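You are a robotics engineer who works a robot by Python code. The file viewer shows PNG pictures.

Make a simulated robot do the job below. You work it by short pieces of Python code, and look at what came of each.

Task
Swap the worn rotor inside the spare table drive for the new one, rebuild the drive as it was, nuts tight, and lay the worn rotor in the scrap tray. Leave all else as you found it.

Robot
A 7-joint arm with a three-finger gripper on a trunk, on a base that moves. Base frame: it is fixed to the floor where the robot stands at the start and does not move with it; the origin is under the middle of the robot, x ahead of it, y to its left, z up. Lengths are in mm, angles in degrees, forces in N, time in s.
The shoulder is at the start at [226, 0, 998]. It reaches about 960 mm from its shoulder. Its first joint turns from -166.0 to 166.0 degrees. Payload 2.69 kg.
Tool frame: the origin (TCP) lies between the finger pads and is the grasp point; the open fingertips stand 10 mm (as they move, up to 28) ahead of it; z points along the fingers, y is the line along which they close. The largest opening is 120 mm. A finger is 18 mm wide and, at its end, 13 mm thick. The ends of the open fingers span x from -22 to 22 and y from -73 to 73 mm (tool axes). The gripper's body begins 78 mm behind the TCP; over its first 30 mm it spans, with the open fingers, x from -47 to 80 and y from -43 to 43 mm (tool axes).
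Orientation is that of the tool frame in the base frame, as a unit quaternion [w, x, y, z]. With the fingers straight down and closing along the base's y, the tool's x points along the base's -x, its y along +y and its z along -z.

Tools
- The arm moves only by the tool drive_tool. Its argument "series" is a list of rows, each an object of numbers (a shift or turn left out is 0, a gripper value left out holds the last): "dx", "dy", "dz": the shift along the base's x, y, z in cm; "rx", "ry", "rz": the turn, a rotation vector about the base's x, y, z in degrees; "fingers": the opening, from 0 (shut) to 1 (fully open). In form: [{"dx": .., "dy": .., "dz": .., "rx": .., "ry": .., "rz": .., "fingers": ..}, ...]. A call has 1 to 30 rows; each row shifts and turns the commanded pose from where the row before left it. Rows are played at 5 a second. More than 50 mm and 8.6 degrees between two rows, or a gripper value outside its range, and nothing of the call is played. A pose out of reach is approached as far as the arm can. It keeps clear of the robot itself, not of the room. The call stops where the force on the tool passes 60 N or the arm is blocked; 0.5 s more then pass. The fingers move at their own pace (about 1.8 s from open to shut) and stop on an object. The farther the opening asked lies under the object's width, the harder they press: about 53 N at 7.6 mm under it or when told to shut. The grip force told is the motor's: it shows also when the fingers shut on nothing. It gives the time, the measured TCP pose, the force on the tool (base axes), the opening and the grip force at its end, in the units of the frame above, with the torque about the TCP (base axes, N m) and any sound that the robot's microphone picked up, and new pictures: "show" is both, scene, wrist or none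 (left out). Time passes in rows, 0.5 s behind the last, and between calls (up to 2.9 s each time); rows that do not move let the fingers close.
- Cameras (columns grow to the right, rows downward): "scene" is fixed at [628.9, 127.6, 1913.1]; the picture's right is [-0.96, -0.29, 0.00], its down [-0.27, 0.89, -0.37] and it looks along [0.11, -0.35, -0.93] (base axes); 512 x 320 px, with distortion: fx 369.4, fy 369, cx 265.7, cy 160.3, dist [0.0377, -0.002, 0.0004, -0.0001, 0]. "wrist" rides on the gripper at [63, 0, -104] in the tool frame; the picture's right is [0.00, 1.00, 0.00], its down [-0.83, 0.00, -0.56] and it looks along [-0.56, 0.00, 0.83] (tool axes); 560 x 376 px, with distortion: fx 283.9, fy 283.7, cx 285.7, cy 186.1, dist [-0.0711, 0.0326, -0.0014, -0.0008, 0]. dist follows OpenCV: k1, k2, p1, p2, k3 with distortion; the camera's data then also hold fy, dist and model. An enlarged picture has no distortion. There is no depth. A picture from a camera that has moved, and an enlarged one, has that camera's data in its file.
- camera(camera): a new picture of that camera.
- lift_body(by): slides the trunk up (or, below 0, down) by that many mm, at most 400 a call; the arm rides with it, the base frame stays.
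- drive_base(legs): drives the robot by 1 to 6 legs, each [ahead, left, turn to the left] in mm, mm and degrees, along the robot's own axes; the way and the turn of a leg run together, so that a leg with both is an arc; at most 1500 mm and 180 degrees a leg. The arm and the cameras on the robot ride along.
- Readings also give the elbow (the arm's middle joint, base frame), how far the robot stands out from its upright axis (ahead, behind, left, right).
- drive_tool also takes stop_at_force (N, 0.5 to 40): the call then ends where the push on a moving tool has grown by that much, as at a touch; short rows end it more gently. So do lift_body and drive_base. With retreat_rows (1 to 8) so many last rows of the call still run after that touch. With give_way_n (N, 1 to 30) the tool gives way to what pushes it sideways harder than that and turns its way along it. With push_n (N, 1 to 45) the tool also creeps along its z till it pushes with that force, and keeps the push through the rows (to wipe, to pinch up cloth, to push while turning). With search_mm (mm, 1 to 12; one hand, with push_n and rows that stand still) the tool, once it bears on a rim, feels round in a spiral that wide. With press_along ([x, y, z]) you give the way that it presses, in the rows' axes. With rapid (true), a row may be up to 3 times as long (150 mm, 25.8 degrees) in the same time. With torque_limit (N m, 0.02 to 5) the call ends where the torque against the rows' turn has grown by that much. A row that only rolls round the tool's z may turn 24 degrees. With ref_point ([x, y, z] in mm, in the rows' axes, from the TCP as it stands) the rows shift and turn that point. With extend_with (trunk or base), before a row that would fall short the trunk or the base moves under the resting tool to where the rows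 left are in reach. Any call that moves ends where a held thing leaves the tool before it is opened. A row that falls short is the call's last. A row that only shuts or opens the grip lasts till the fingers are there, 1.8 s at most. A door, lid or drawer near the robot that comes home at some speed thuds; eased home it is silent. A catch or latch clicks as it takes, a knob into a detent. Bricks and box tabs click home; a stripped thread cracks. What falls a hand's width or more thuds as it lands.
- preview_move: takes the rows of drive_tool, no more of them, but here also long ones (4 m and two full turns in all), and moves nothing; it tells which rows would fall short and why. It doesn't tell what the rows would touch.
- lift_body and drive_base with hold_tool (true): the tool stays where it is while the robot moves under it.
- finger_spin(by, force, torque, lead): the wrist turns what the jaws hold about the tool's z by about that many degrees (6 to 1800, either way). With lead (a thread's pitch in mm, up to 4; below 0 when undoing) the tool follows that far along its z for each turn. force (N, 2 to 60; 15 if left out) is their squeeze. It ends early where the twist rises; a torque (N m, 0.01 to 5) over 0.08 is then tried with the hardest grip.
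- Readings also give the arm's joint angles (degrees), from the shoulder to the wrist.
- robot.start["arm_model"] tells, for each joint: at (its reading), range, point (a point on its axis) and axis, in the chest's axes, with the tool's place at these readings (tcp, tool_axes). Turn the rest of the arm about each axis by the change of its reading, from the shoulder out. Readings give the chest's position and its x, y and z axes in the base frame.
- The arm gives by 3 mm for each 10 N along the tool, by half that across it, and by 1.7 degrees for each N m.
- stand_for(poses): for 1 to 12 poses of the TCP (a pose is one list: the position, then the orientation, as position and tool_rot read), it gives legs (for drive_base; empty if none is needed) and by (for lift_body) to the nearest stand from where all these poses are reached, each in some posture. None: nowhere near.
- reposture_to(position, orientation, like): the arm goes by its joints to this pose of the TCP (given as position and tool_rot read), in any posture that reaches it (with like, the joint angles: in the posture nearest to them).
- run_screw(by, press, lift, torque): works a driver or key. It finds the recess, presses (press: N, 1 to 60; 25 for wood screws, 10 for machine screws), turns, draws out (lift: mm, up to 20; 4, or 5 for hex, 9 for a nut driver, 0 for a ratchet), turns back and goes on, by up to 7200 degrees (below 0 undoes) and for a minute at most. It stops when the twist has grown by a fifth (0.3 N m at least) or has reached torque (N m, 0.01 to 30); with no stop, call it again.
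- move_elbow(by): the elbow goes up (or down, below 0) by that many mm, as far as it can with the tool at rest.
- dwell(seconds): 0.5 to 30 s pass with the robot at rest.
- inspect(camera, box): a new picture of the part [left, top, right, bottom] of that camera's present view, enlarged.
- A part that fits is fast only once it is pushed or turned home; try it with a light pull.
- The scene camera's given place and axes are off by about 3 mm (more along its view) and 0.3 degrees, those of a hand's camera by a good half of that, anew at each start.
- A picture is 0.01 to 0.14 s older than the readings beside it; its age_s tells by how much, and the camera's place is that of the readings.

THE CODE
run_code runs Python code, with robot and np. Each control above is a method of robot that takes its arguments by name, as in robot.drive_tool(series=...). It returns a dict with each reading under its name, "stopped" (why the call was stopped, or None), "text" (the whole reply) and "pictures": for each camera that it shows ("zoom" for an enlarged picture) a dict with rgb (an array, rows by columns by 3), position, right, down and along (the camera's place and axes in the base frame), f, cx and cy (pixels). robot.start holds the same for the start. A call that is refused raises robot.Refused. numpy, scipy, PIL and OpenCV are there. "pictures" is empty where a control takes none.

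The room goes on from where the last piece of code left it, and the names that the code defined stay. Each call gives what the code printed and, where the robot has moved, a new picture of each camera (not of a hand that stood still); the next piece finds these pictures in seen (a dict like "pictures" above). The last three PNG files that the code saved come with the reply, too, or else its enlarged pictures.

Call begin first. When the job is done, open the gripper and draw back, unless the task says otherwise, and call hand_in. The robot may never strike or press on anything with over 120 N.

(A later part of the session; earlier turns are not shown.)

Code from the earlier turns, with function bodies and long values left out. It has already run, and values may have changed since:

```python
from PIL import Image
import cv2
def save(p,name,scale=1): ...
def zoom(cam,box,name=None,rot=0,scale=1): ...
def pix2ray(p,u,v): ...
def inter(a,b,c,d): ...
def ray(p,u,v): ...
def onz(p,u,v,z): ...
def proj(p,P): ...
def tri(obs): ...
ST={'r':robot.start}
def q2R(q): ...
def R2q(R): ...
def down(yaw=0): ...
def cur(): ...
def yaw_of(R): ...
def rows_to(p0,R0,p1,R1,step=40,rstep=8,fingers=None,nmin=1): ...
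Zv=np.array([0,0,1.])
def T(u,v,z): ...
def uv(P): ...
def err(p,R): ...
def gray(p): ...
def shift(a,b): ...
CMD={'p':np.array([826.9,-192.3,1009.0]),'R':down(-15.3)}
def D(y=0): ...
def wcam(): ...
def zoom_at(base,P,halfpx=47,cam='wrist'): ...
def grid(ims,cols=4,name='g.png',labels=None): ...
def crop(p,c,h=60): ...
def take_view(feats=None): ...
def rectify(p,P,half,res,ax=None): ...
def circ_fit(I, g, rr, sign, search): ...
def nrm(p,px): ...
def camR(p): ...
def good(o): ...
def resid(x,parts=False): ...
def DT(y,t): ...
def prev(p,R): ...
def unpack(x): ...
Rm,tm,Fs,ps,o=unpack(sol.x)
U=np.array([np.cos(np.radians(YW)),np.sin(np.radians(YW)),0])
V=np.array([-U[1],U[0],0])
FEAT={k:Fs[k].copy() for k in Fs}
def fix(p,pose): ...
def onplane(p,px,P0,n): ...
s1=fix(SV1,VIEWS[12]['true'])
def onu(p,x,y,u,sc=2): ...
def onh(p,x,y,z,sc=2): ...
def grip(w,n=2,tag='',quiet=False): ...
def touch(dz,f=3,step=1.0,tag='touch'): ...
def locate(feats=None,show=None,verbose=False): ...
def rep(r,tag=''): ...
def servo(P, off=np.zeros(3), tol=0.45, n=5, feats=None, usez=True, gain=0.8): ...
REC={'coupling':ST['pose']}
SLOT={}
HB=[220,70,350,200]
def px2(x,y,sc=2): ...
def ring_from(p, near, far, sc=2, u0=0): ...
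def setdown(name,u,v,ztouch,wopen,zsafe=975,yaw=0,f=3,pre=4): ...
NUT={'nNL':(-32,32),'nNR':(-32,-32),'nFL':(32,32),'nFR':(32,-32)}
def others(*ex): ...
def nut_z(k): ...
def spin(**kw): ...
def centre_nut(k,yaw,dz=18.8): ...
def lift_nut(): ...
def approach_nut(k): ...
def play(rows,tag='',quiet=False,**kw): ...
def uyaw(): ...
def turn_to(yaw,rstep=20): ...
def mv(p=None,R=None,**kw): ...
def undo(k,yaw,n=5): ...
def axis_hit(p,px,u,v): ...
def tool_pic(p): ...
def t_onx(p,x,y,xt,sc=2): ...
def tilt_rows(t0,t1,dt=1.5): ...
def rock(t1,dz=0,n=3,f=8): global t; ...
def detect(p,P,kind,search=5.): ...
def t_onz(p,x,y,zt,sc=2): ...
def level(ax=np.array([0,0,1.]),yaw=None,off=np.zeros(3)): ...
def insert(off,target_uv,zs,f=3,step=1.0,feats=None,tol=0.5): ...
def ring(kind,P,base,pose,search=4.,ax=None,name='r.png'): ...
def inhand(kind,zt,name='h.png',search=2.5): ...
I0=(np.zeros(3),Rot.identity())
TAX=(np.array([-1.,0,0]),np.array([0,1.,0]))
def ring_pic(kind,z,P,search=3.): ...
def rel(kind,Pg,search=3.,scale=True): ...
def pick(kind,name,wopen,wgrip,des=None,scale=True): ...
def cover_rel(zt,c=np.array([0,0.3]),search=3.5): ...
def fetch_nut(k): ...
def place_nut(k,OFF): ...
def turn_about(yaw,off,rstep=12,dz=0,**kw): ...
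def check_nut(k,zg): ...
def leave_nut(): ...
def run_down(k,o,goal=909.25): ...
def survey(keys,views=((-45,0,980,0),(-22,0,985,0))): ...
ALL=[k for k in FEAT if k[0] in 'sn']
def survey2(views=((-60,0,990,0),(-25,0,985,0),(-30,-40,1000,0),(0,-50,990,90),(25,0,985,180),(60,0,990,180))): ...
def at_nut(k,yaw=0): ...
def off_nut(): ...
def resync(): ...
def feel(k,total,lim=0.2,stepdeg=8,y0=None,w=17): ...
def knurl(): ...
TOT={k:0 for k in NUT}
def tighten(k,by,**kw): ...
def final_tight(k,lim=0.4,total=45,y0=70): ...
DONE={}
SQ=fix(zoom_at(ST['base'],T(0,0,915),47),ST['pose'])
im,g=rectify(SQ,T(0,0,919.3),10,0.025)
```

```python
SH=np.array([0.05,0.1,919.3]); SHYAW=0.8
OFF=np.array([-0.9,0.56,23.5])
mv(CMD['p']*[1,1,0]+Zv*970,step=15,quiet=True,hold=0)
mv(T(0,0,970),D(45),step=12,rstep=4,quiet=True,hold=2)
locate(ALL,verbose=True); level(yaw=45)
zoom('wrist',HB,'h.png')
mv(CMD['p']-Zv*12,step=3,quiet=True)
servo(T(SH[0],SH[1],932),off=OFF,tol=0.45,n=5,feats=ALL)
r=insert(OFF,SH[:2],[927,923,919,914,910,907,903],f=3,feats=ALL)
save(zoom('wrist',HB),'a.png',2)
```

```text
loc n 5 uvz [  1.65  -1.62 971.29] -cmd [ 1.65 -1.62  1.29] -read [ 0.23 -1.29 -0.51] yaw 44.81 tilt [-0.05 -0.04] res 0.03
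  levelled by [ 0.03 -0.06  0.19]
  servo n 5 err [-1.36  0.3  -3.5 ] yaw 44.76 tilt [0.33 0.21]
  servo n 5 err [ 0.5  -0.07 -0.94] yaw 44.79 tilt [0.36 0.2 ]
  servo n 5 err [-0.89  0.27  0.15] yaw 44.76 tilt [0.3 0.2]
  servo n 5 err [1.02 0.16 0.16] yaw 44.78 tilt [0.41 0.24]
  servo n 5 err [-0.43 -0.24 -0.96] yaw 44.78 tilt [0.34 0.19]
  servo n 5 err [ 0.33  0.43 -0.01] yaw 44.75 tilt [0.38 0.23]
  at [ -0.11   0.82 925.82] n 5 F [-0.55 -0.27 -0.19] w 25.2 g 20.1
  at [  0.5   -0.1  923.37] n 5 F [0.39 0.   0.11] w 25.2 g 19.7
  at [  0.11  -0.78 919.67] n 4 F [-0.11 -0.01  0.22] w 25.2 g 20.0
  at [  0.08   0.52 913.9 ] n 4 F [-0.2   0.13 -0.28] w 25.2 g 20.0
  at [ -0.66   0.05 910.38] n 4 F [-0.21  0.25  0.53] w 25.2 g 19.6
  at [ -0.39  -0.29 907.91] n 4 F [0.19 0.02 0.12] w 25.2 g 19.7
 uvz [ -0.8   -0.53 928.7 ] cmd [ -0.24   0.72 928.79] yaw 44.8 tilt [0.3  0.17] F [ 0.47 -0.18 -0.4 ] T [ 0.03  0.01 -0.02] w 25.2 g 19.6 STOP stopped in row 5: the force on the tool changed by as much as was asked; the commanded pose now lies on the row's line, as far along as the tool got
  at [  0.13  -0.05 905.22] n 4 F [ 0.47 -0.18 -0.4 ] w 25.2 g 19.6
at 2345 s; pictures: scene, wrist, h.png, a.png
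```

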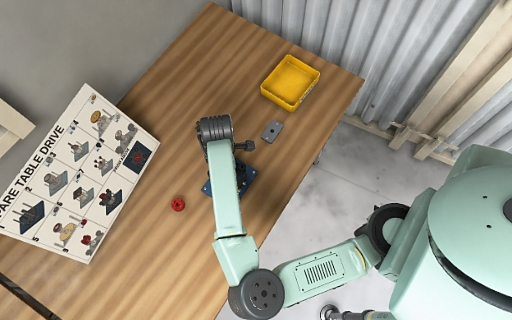

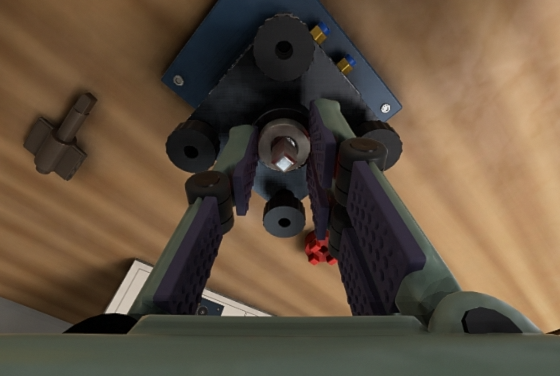

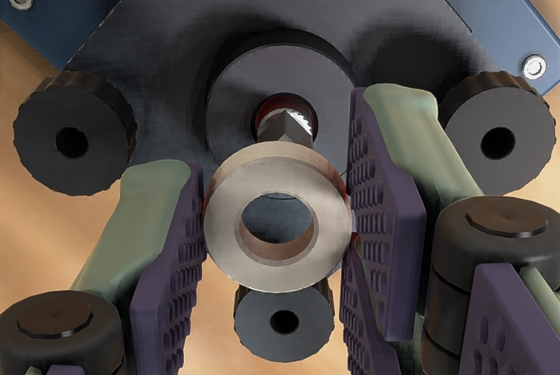

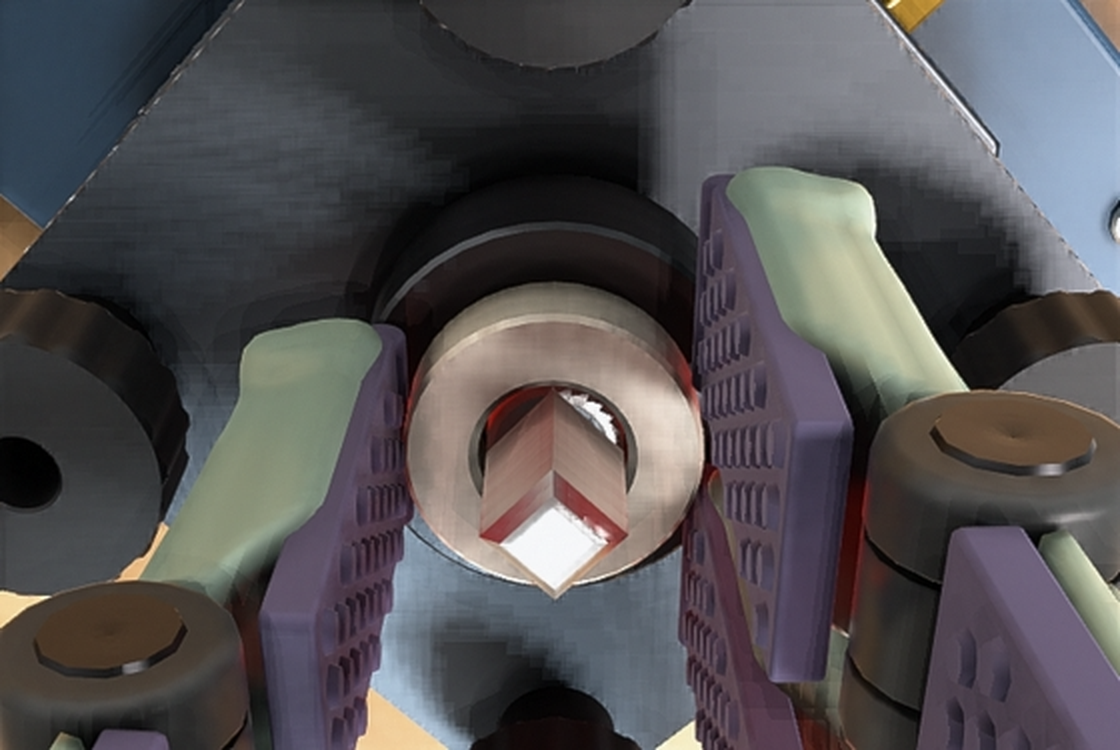

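```python
grip(31,n=2)
r=mv(CMD['p']+Zv*42,step=5,quiet=True,stop_at_force=4); assert not r['stopped']
resync()
s=SLOT['coupling']
mv(T(90,150,975),D(0),fingers=56/120,quiet=True,hold=0)
mv(s['cmd']+Zv*22,step=20,quiet=True)
mv(s['cmd']+Zv*1,step=3,stop_at_force=3,hold=2)
ZD=REC['coupling'][0][2]-927.6
def cpl_img(p,zt=None,res=0.08):
    return rectify(fix(p,I0),np.array([0,0.3,ZD if zt is None else zt]),26,res,TAX)
def cpl_rel(name='g.png'):
    cur_=zoom('wrist',HB); a,g=cpl_img(s['pic']); b,g=cpl_img(cur_)
    def red(im): f=im.astype(np.float32); return ((f[...,0]-f[...,1])/(f.sum(-1)+30))
    def ft(im):
        L=cv2.GaussianBlur(np.log(im[...,0].astype(np.float32)+15),(0,0),1.5); m=np.hypot(*np.gradient(L)); return cv2.GaussianBlur(np.tanh(m*30).astype(np.float32),(0,0),3)
    mask=cv2.dilate((red(a)>0.3).astype(np.uint8),np.ones((9,9),np.uint8))
    fa,fb=ft(a),ft(b); sh,_=cv2.phaseCorrelate(cv2.GaussianBlur(red(a),(0,0),2),cv2.GaussianBlur(red(b),(0,0),2))
    Wm=np.eye(2,3,dtype=np.float32); Wm[:,2]=-np.array(sh)
    cc,Wm=cv2.findTransformECC(fb,fa,Wm,cv2.MOTION_AFFINE,(3,200,1e-6),mask,1); Wm=cv2.invertAffineTransform(Wm)
    c=np.array([len(g)//2,len(g)//2,1.]); d=(Wm@c-c[:2])*(g[1]-g[0]); sc=Wm[0,0]; ang=np.degrees(np.arctan2(Wm[1,0],Wm[0,0]))
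    P=np.array([0,0.3,ZD])+d[1]*TAX[0]+d[0]*TAX[1]; P=tm+(P-tm)/sc
    print('  coupling: ref point now at',P,'image angle %.2f'%ang,'scale',Wm[0,0],Wm[1,1],'cc %.2f'%cc)
    grid([a,b],2,name,['ref','now']); return P,ang
P,ang=cpl_rel()
```

```text
uvz [ -1.1  -0.2 928.6] cmd [ -0.24   0.72 928.79] yaw 44.8 tilt [0.3  0.17] F [0.1  0.07 0.27] T [-0.02 -0.01 -0.02] w 30.3 g 0.2 
 uvz [ 88.69 149.26 834.1 ] cmd [ 90.  150.  833.3] yaw 0.3 tilt [0.23 0.03] F [-0.02 -0.01  0.34] T [ 0.01 -0.02  0.  ] w 56.3 g 0.1 
  coupling: ref point now at [ 0.02  0.8  12.21] image angle 0.55 scale 0.9918556 0.9888698 cc 0.87
at 2354 s; pictures: scene, wrist, g.png
```

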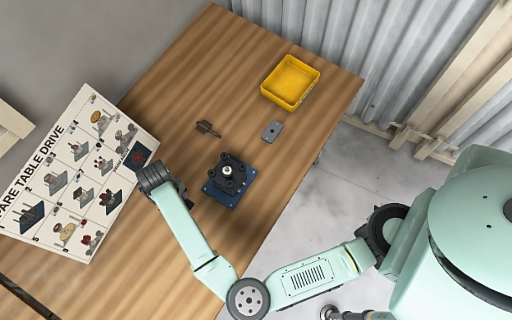

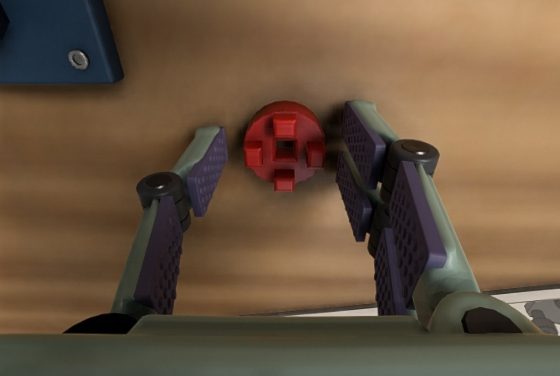

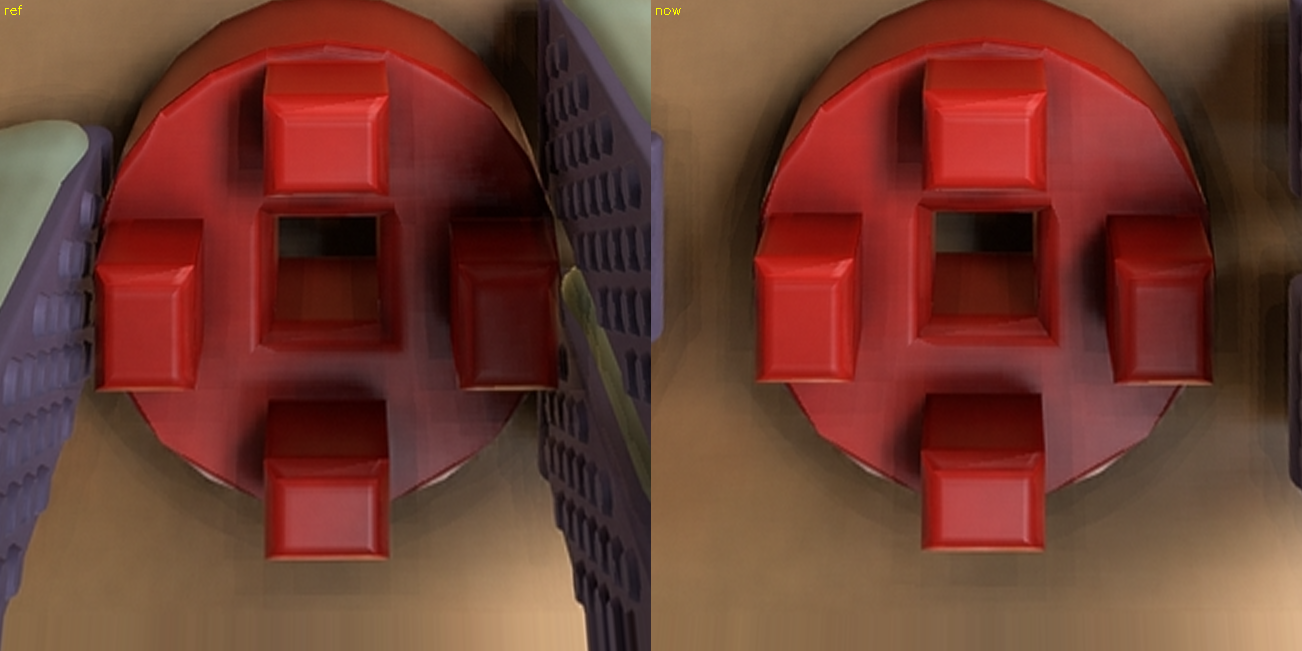

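```python
grip(44,quiet=True); grip(35.5,n=3)
mv(CMD['p']+Zv*12,step=2.5,quiet=True,hold=2)
mv(CMD['p']*[1,1,0]+Zv*975,step=15,quiet=True,hold=0)
mv(T(0,0,975),D(0),step=12,quiet=True,hold=2)
P,ang=cpl_rel()
OFF=P+np.array([-0.22,0.16,0])+np.array([0,0,22.0])   # centre of the coupling's underside
print(OFF)
locate(ALL,verbose=True); level(yaw=SHYAW+ang-0.2)
mv(CMD['p']-Zv*12,step=3,quiet=True)
servo(T(SH[0],SH[1],924),off=OFF,tol=0.4,n=6,feats=ALL)
r=insert(OFF,SH[:2],[920.5,918.5,916,912,908,906,903],f=3,feats=ALL,step=0.7,tol=0.35)
save(zoom('wrist',HB),'a.png',2)
```

```text
uvz [ 88.72 149.16 834.1 ] cmd [ 90.  150.  833.3] yaw 0.3 tilt [0.23 0.03] F [-0.05  0.02 -0.16] T [0.02 0.04 0.01] w 39.6 g 19.9 
  coupling: ref point now at [-2.12  0.19 13.13] image angle 2.09 scale 0.98402977 1.0947653 cc 0.56
[-2.34  0.35 35.13]
  loc n 4 uvz [  0.16   1.24 976.67] -cmd [0.16 1.24 1.67] -read [-0.88 -1.33 -1.53] yaw 0.23 tilt [ 0.08 -0.08] res 0.06
  levelled by [0.1  0.05 2.46]
  servo n 5 err [-2.93 -0.7  -5.13] yaw 2.85 tilt [-0.21  0.3 ]
  servo n 3 err [-0.33 -0.01  0.04] yaw 2.80 tilt [-0.18  0.27]
  at [  0.19  -0.29 919.89] n 4 F [-0.48  0.09 -0.85] w 39.6 g 19.6
  at [ -0.3    0.6  918.84] n 4 F [-0.1   0.06 -0.41] w 39.6 g 19.5
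  at [  1.12   0.6  915.88] n 5 F [ 0.89 -0.81 -0.03] w 39.6 g 20.0
 uvz [ -0.97  -0.68 947.2 ] cmd [ -2.86  -0.92 947.32] yaw 2.8 tilt [-0.17  0.32] F [ 1.11  0.1  -0.5 ] T [-0.01 -0.02  0.02] w 39.6 g 19.5 STOP stopped in row 7: the force on the tool changed by as much as was asked; the commanded pose now lies on the row's line, as far along as the tool got
  at [  0.96   0.3  912.3 ] n 5 F [ 1.11  0.1  -0.5 ] w 39.6 g 19.5
at 2372 s; pictures: scene, wrist, g.png, a.png
```

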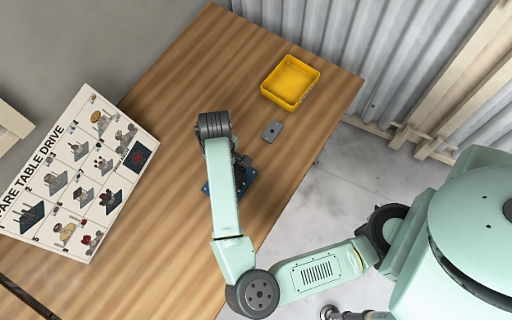

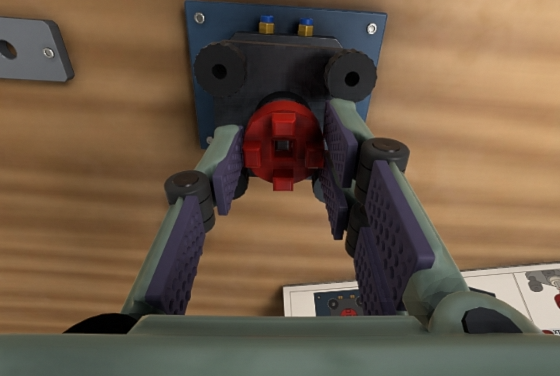

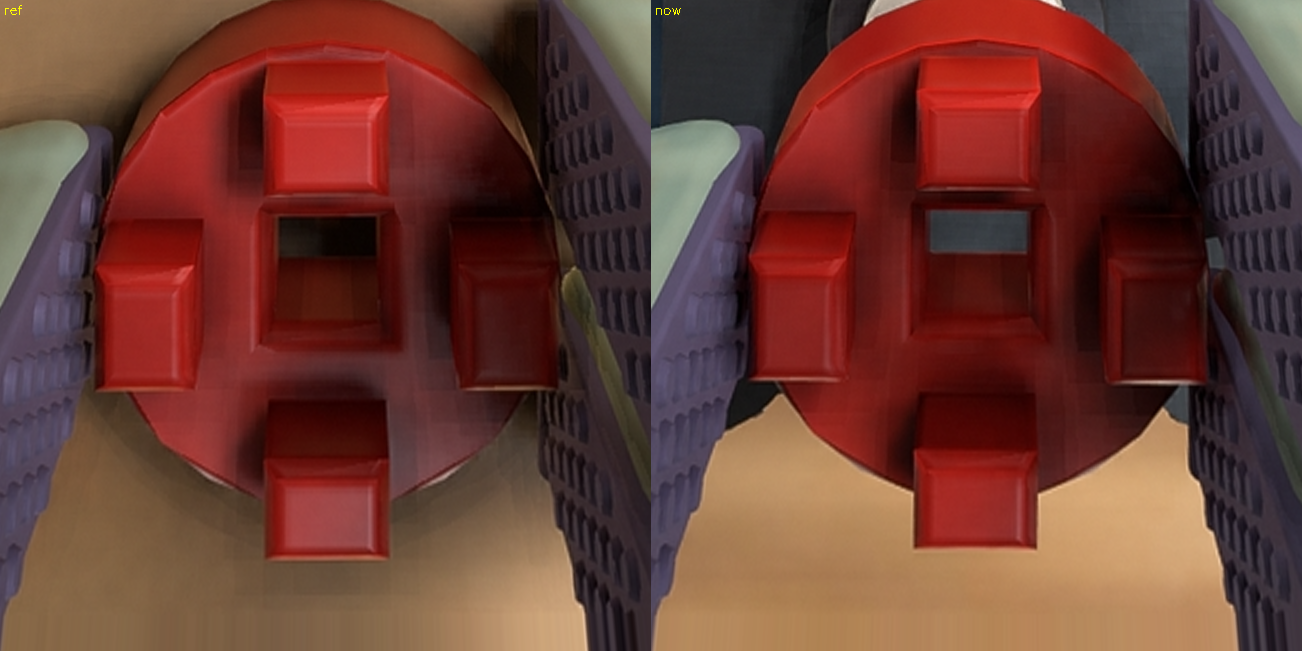

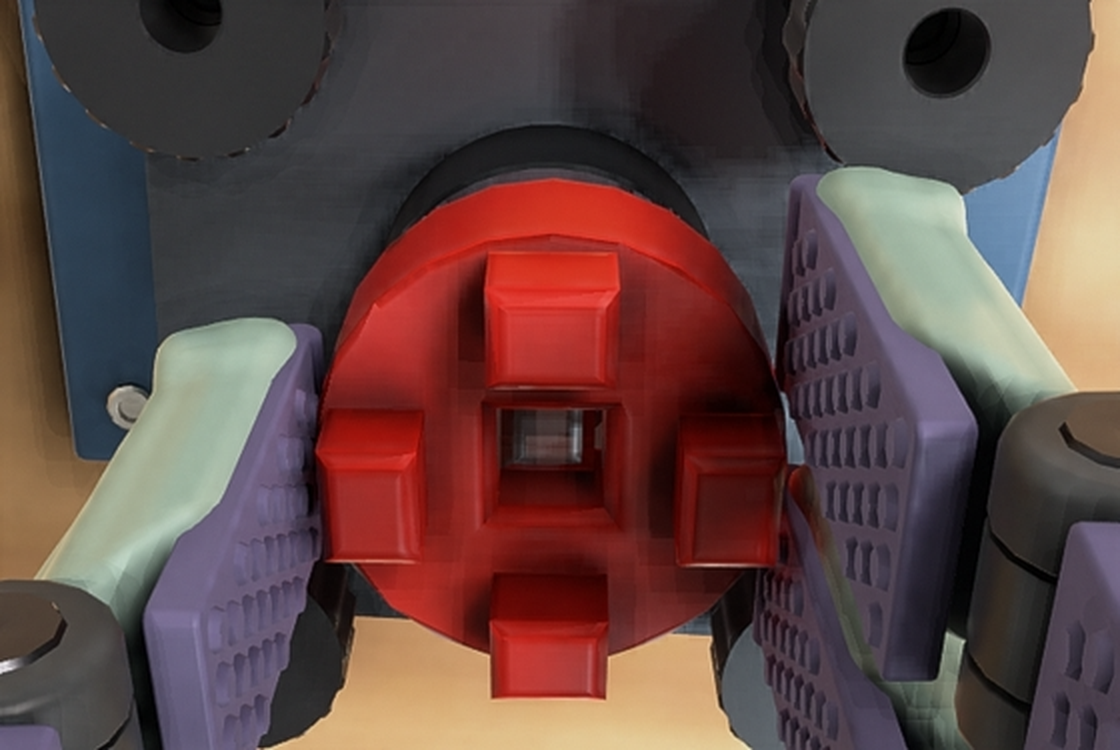

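```python
OFF=np.array([-0.1,0.42,34.4])
locate(ALL,verbose=True); level(yaw=1.1,off=OFF)
p,R=locate(ALL); print(uv(p+R.apply(OFF)))
r=insert(OFF,SH[:2],[912.9,912.5,909,906.5,903],f=4,feats=ALL,step=0.7,tol=0.35)
save(zoom('wrist',HB),'a.png',2)
```

```text
loc n 5 uvz [ -1.25  -0.33 947.45] -cmd [1.61 0.59 0.13] -read [-0.28  0.35  0.25] yaw 2.84 tilt [-0.19  0.29] res 0.05
  levelled by [-0.33 -0.1  -1.74]
[ -1.26  -0.14 913.93]
  at [ -0.3    0.23 912.2 ] n 4 F [ 0.25  0.19 -0.44] w 39.6 g 19.6
  at [ -0.3    0.23 912.23] n 4 F [ 0.4   0.02 -0.2 ] w 39.6 g 19.3
  at [ -0.3    0.13 909.61] n 4 F [ 0.31 -0.01 -0.32] w 39.6 g 19.5
  at [ -0.2    0.13 906.24] n 4 F [ 0.4  -0.28 -0.8 ] w 39.6 g 19.3
 uvz [  1.65   0.35 940.6 ] cmd [ -1.57  -0.77 940.6 ] yaw 1.1 tilt [0. 0.] F [-0.12  0.07  0.1 ] T [ 0.01 -0.02 -0.06] w 39.6 g 19.7 STOP stopped in row 4: the force on the tool changed by as much as was asked; the commanded pose now lies on the row's line, as far along as the tool got
  at [  0.55   0.47 905.56] n 4 F [-0.12  0.07  0.1 ] w 39.6 g 19.7
at 2379 s; pictures: scene, wrist, a.png
```

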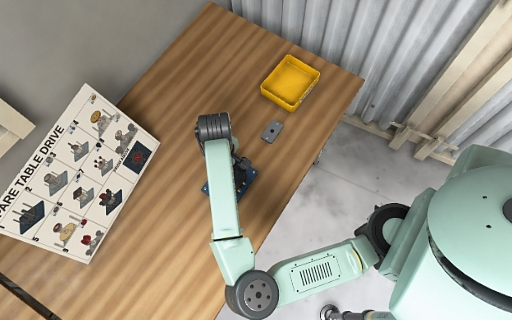

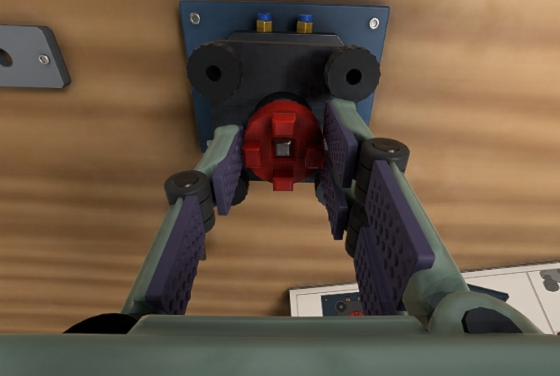

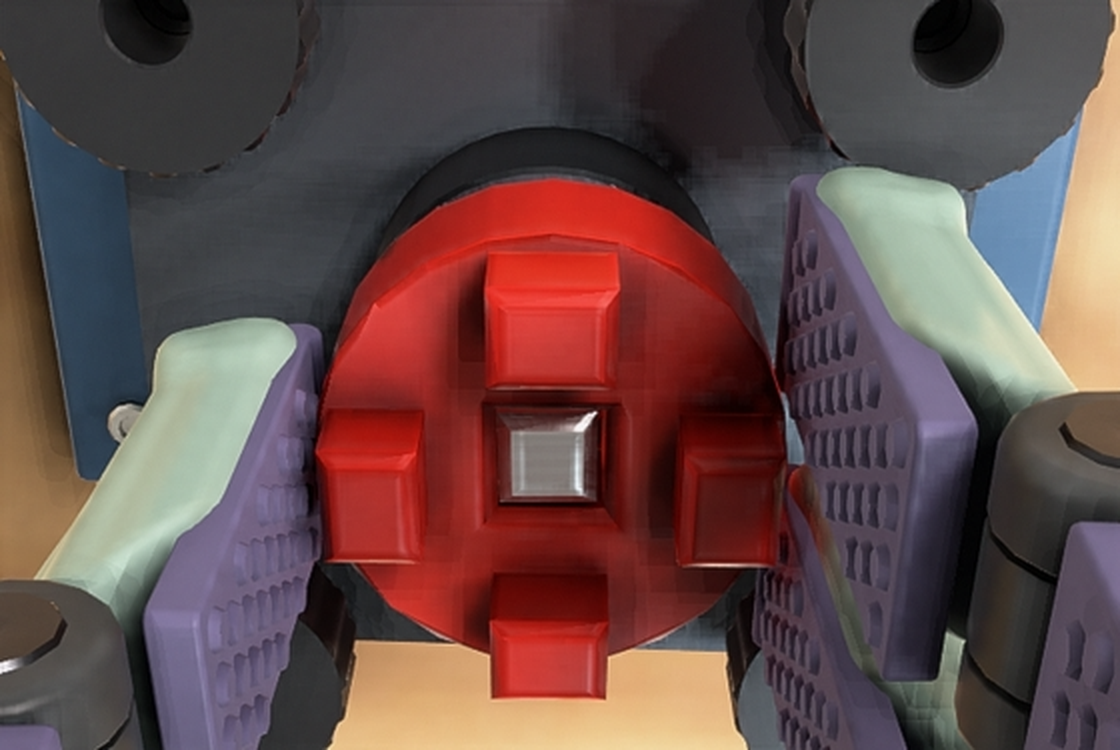

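```python
r=play([{'dz':-0.07}]*4+[{'dx':0}]*3)
p,R=locate(ALL); print(uv(p+R.apply(OFF)))
play([{'dz':0.2}]+[{'dx':0}]*2,quiet=True)
grip(44,n=1,quiet=True); grip(54,n=1)
r=mv(CMD['p']+Zv*40,step=5,quiet=True,stop_at_force=4); assert not r['stopped']
resync()
mv(T(-60,0,1000),D(0),fingers=1.0,quiet=True)
mv(T(-95,0,1000),DT(0,25),quiet=True); mv(T(-96,1,945),DT(0,25),hold=2,quiet=True); locate(ALL,verbose=True)
SV4=fix(zoom_at(ST['base'],T(0,0,885),100),ST['pose'])
ims=[]
for p in (s1,SV4):
    im,g=rectify(p,T(-19,0,905),52,0.14,(-Zv,V)); ims.append(im)
grid(ims,2,'g.png',['before','now'])
```

```text
uvz [  0.16  -0.27 940.2 ] cmd [ -1.57  -0.77 937.8 ] yaw 1.2 tilt [0.31 0.28] F [1.55 1.33 7.13] T [-0.   -0.07  0.01] w 39.6 g 19.9 
[ -0.03   0.24 905.66]
 uvz [  0.14  -1.31 939.8 ] cmd [ -1.57  -0.77 939.8 ] yaw 1.1 tilt [-0.02  0.11] F [-0.19 -0.11 -0.23] T [0.   0.   0.01] w 53.4 g 0.1 
  loc n 4 uvz [-96.97  -0.42 945.72] -cmd [-0.97 -1.42  0.72] -read [-1.08  0.69  0.42] yaw 0.11 tilt [24.49 -0.26] res 0.02
at 2388 s; pictures: scene, wrist, g.png
```

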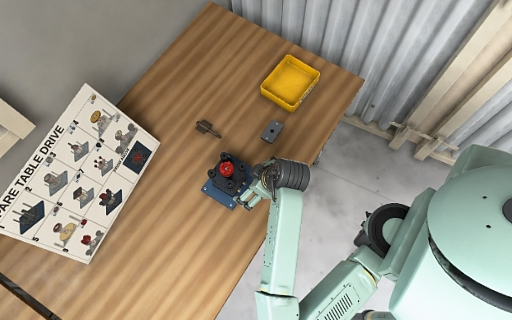

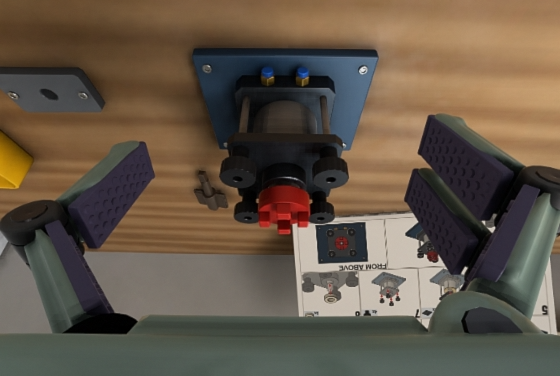

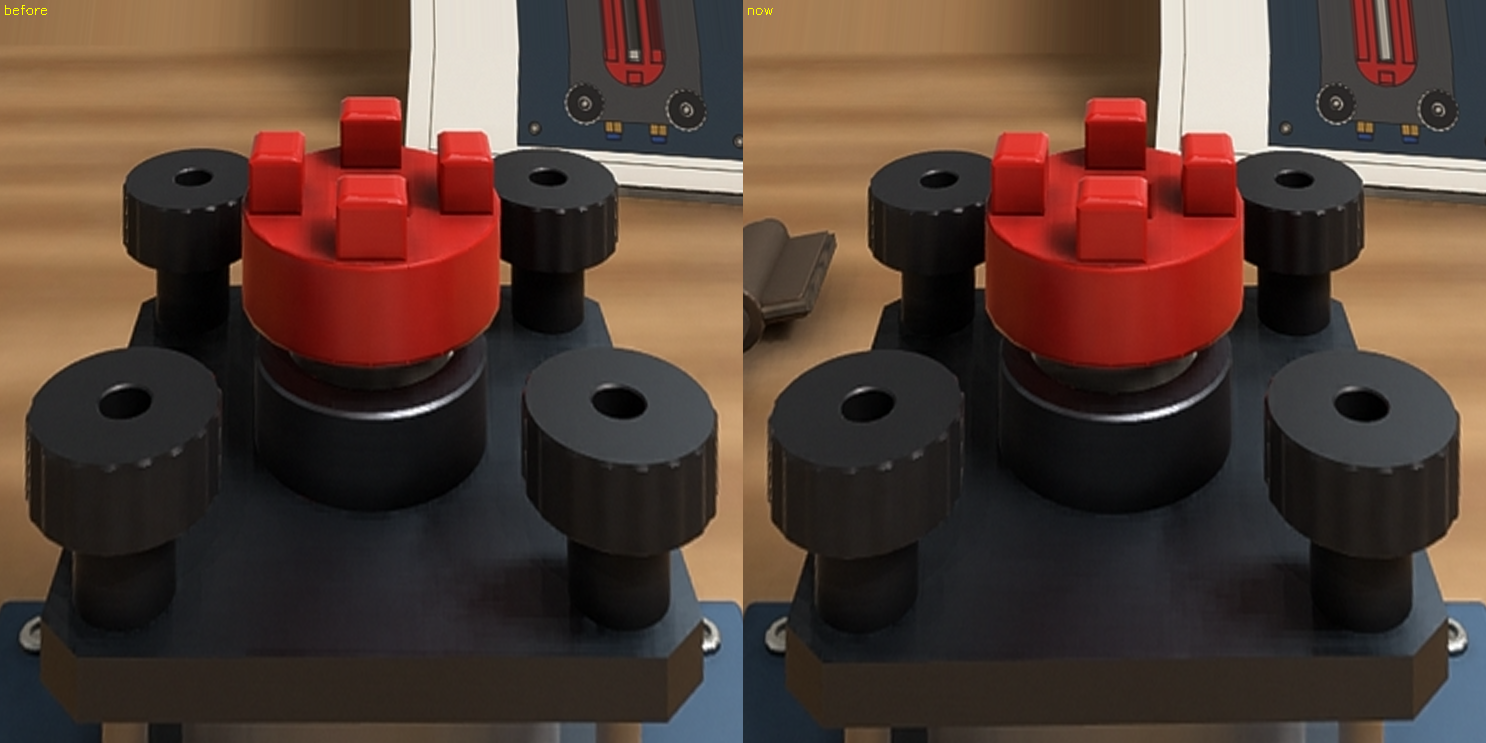

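```python
mv(T(-95,0,1005),DT(0,25),quiet=True); mv(T(-40,-40,1005),D(0),quiet=True)
mv(T(60,-125,960),D(0),quiet=True,hold=2); locate(list(FEAT),verbose=True)
WR1=fix(zoom_at(ST['base'],T(160,-112,808),60),ST['pose']); save(WR1,'a.png',2)
mv(T(175,-112,900),D(0),quiet=True,hold=2); pose=cur()
WR2=fix(zoom_at(fix(wcam(),pose),T(160,-112,808),100),pose); save(WR2,'b.png',2)
im,g=rectify(WR2,T(160,-112,808),65,0.15); Image.fromarray(np.clip((im/255.)**0.7*255,0,255).astype(np.uint8)).save('c.png')
```

```text
loc n 2 uvz [  60.05 -121.83  963.  ] -cmd [0.05 3.17 3.  ] -read [ 0.26 -0.18 -0.3 ] yaw -0.09 tilt [-0.01 -0.09] res 0.03
at 2393 s; pictures: scene, wrist, a.png, b.png, c.png
```

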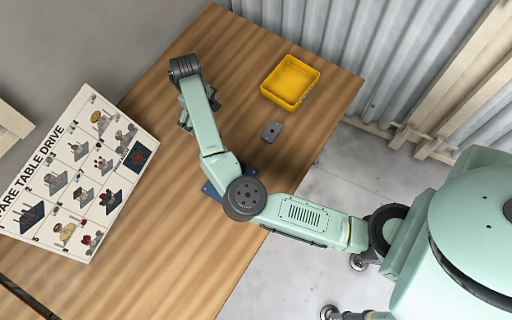

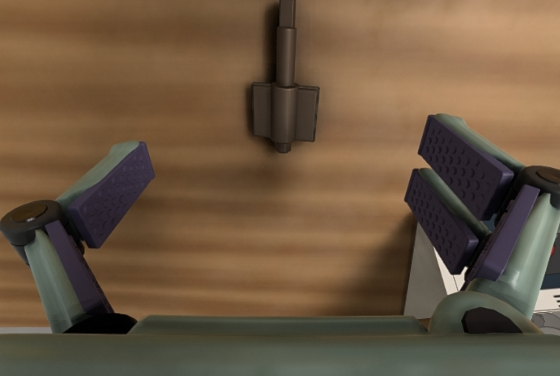

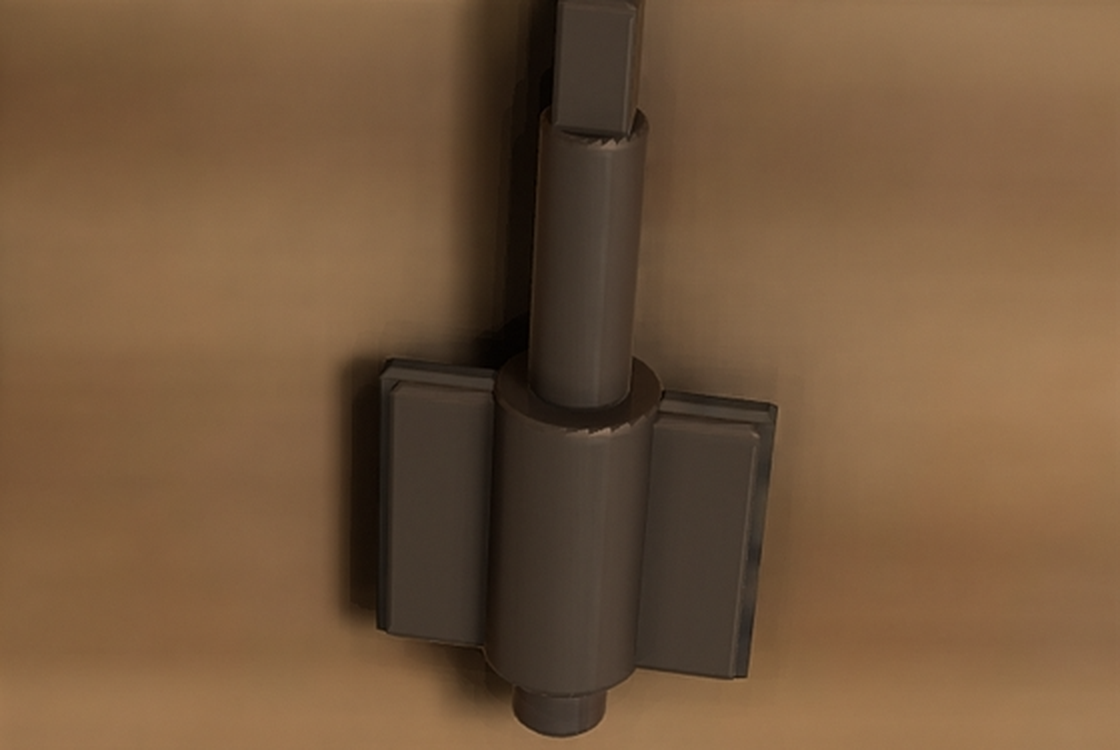

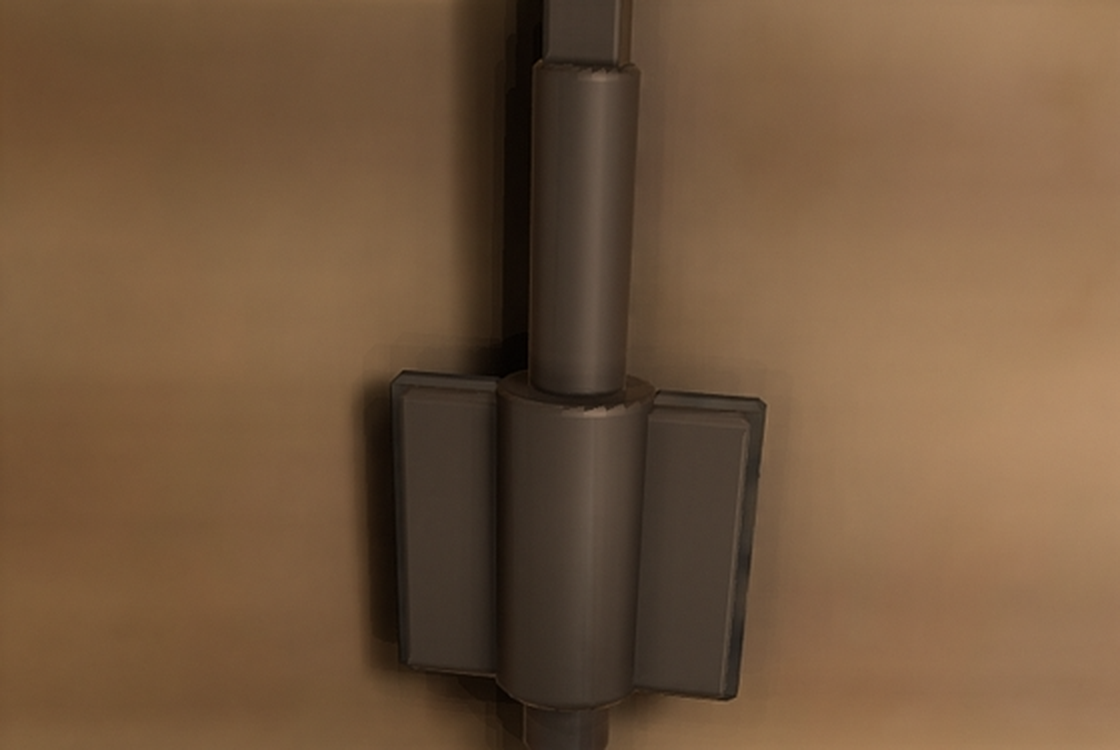

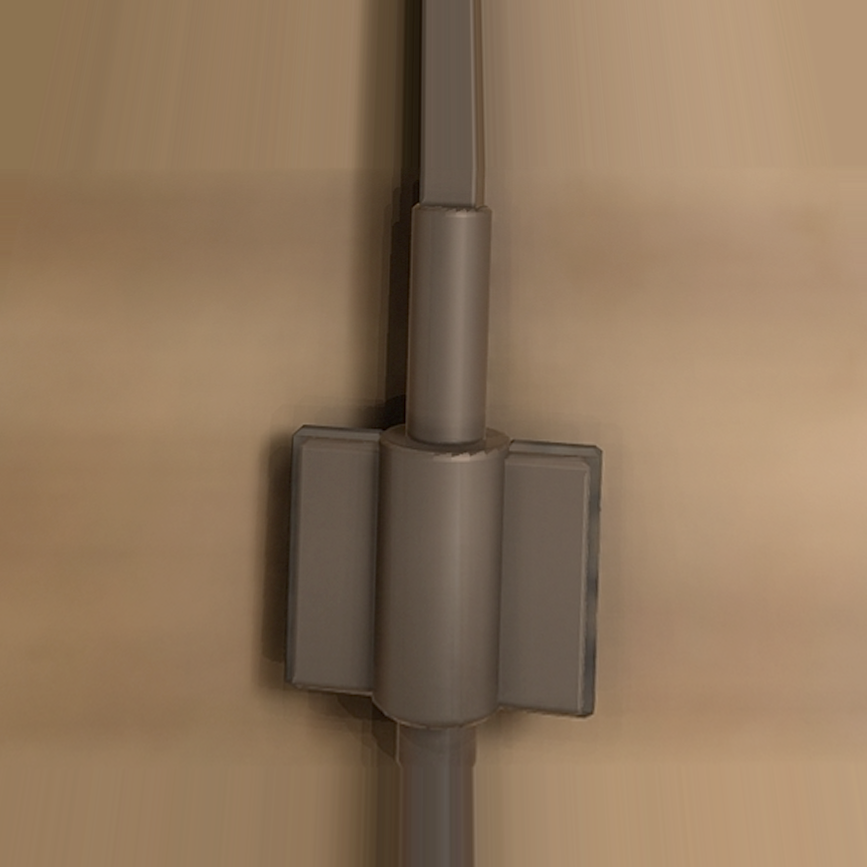

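```python
mv(T(150,-130,985),D(0),quiet=True)
mv(T(0,-370,985),D(0),hold=2); TP=fix(wcam(),cur()); TZ=fix(zoom('wrist',[140,0,430,195]),cur()); save(TZ,'a.png',2); print(ST['r']['joint angles'],ST['r']['elbow'])
mv(T(-60,-320,985),D(0),hold=2); TZ2=fix(zoom('wrist',[90,40,380,235]),cur()); save(TZ2,'b.png',2)
```

```text
uvz [   0.62 -369.41  985.7 ] cmd [   0. -370.  985.] yaw 0.1 tilt [0.23 0.03] F [-0.63 -0.95 -0.16] T [-0.03 -0.01 -0.01] w 119.9 g 0.1 
[-5.2, 114.1, 85.3, 76.3, 67.7, 99.7, 105.9] [712.9, -193.6, 1147.6]
 uvz [ -59.99 -320.61  986.3 ] cmd [ -60. -320.  985.] yaw 0.1 tilt [ 0.37 -0.18] F [-1.07  0.95  0.17] T [ 0.01  0.02 -0.04] w 119.9 g 0.2
at 2397 s; pictures: scene, wrist, a.png, b.png
```

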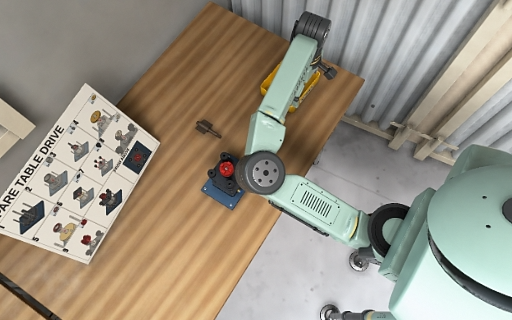

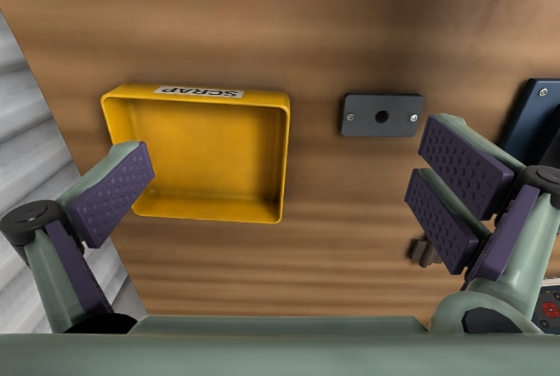

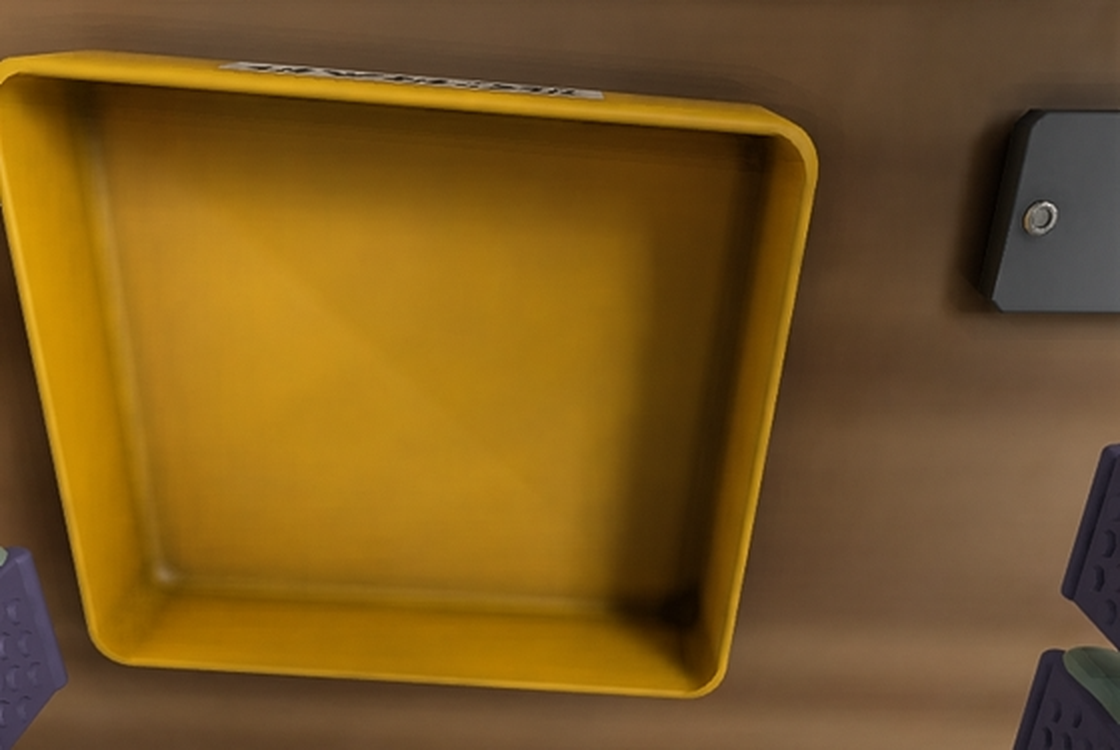

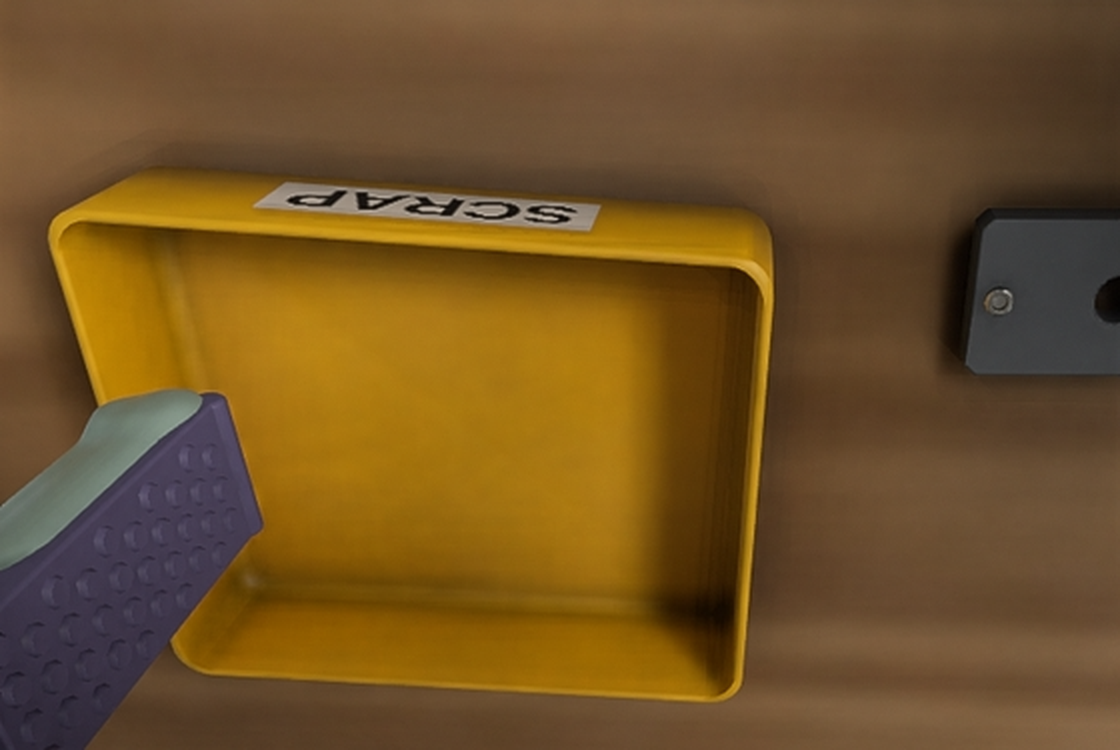

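```python
for a,b in [((803,142),(760,274)),((718,687),(737,693)),((6,72),(57,220)),((103,655),(187,667))]:
    X,res=tri([(TZ,*px2(*a)),(TZ2,*px2(*b))]); print(uv(X),res)
print([uv(onz(TZ,*px2(*a),803)) for a in [(165,580),(690,608),(760,150),(90,110)]])
```

```text
[ -37.87 -318.57  843.34] [0.02 0.02]
[  94.64 -324.32  842.02] [0.48 0.48]
[ -49.9  -477.3   846.71] [1.03 1.03]
[  86.44 -491.96  840.49] [0.17 0.17]
[array([  82.73, -485.78,  803.  ]), array([  91.38, -327.96,  803.  ]), array([ -32.25, -320.38,  803.  ]), array([ -39.6 , -478.43,  803.  ])]
at 2397 s; pictures: none, as the robot has not moved
```

```python
mv(T(137,-110,985),D(-1.8),fingers=30/120,quiet=True); grip(30,quiet=True)
mv(T(137,-110,865),step=15,quiet=True,hold=2)
r=mv(T(137,-110,848),step=3,hold=2,stop_at_force=3)
z=fix(zoom('wrist',[190,40,380,230]),I0); zt=cur()[0][2]-809.9
im,g=rectify(z,np.array([0,0,zt]),45,0.12,TAX); im=np.clip((im/255.)**0.7*255,0,255).astype(np.uint8)
c=len(g)//2; cv2.line(im,(c,0),(c,2*c),(0,255,0),1); 
for x in (-22,0,22): cv2.line(im,(c-150,c+int(x/0.12)),(c+150,c+int(x/0.12)),(0,255,0),1)
Image.fromarray(im).save('a.png')
```

```text
uvz [ 137.83 -110.44  850.8 ] cmd [ 137. -110.  848.] yaw -1.8 tilt [0.11 0.01] F [ 0.48 -0.25 -0.08] T [-0.01  0.02 -0.02] w 30.7 g 0.1
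at 2404 s; pictures: scene, wrist, a.png
```

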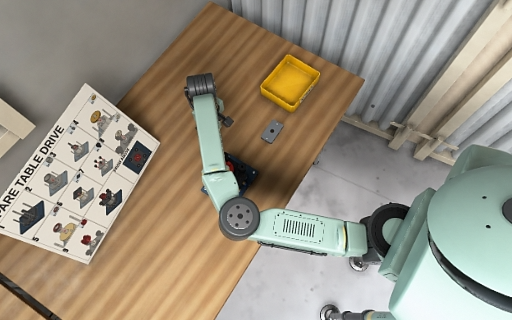

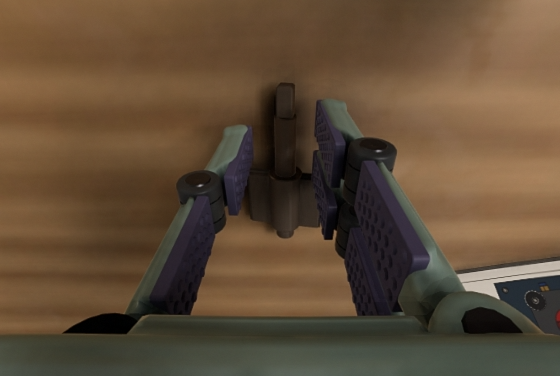

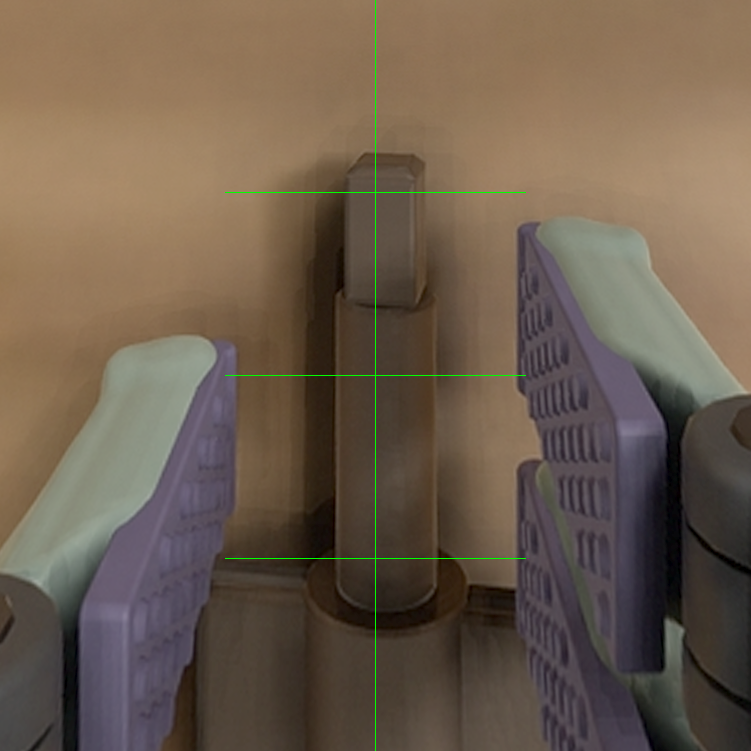

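```python
r=mv(CMD['p']+1.1*V+0.5*U-Zv*20.3,step=2,stop_at_force=3,hold=2)
if r['stopped']: mv(CMD['p']+Zv*1.5)
grip(17,quiet=True); grip(5,n=3)
a=zoom('wrist',[190,60,380,260])
r=mv(CMD['p']+Zv*10,step=1.5,hold=3)
b=zoom('wrist',[190,60,380,260])
r=mv(CMD['p']-V*30-U*10,step=3,hold=3,stop_at_force=4)
c=zoom('wrist',[190,60,380,260])
grid([a['rgb'],b['rgb'],c['rgb']],3,'g.png')
```

```text
uvz [ 137.48 -108.05  828.7 ] cmd [ 137.5 -108.9  827.7] yaw -1.8 tilt [0.11 0.01] F [0.04 0.48 0.13] T [-0.    0.01  0.01] w 30.7 g 0.0 
 uvz [ 137.5  -108.15  828.6 ] cmd [ 137.5 -108.9  827.7] yaw -1.8 tilt [0.1  0.13] F [-0.08 -0.11  0.  ] T [-0.03  0.03  0.04] w 11.7 g 43.0 
 uvz [ 138.51 -108.8   837.1 ] cmd [ 137.5 -108.9  837.7] yaw -1.8 tilt [-0.13  0.1 ] F [-0.08 -0.   -2.15] T [-0.    0.08 -0.02] w 11.7 g 42.8 
 uvz [ 126.69 -138.43  840.  ] cmd [ 127.5 -138.9  837.7] yaw -1.8 tilt [-0.13  0.1 ] F [-0.25  0.   -2.01] T [0.   0.07 0.03] w 11.7 g 43.0
at 2414 s; pictures: scene, wrist, g.png
```

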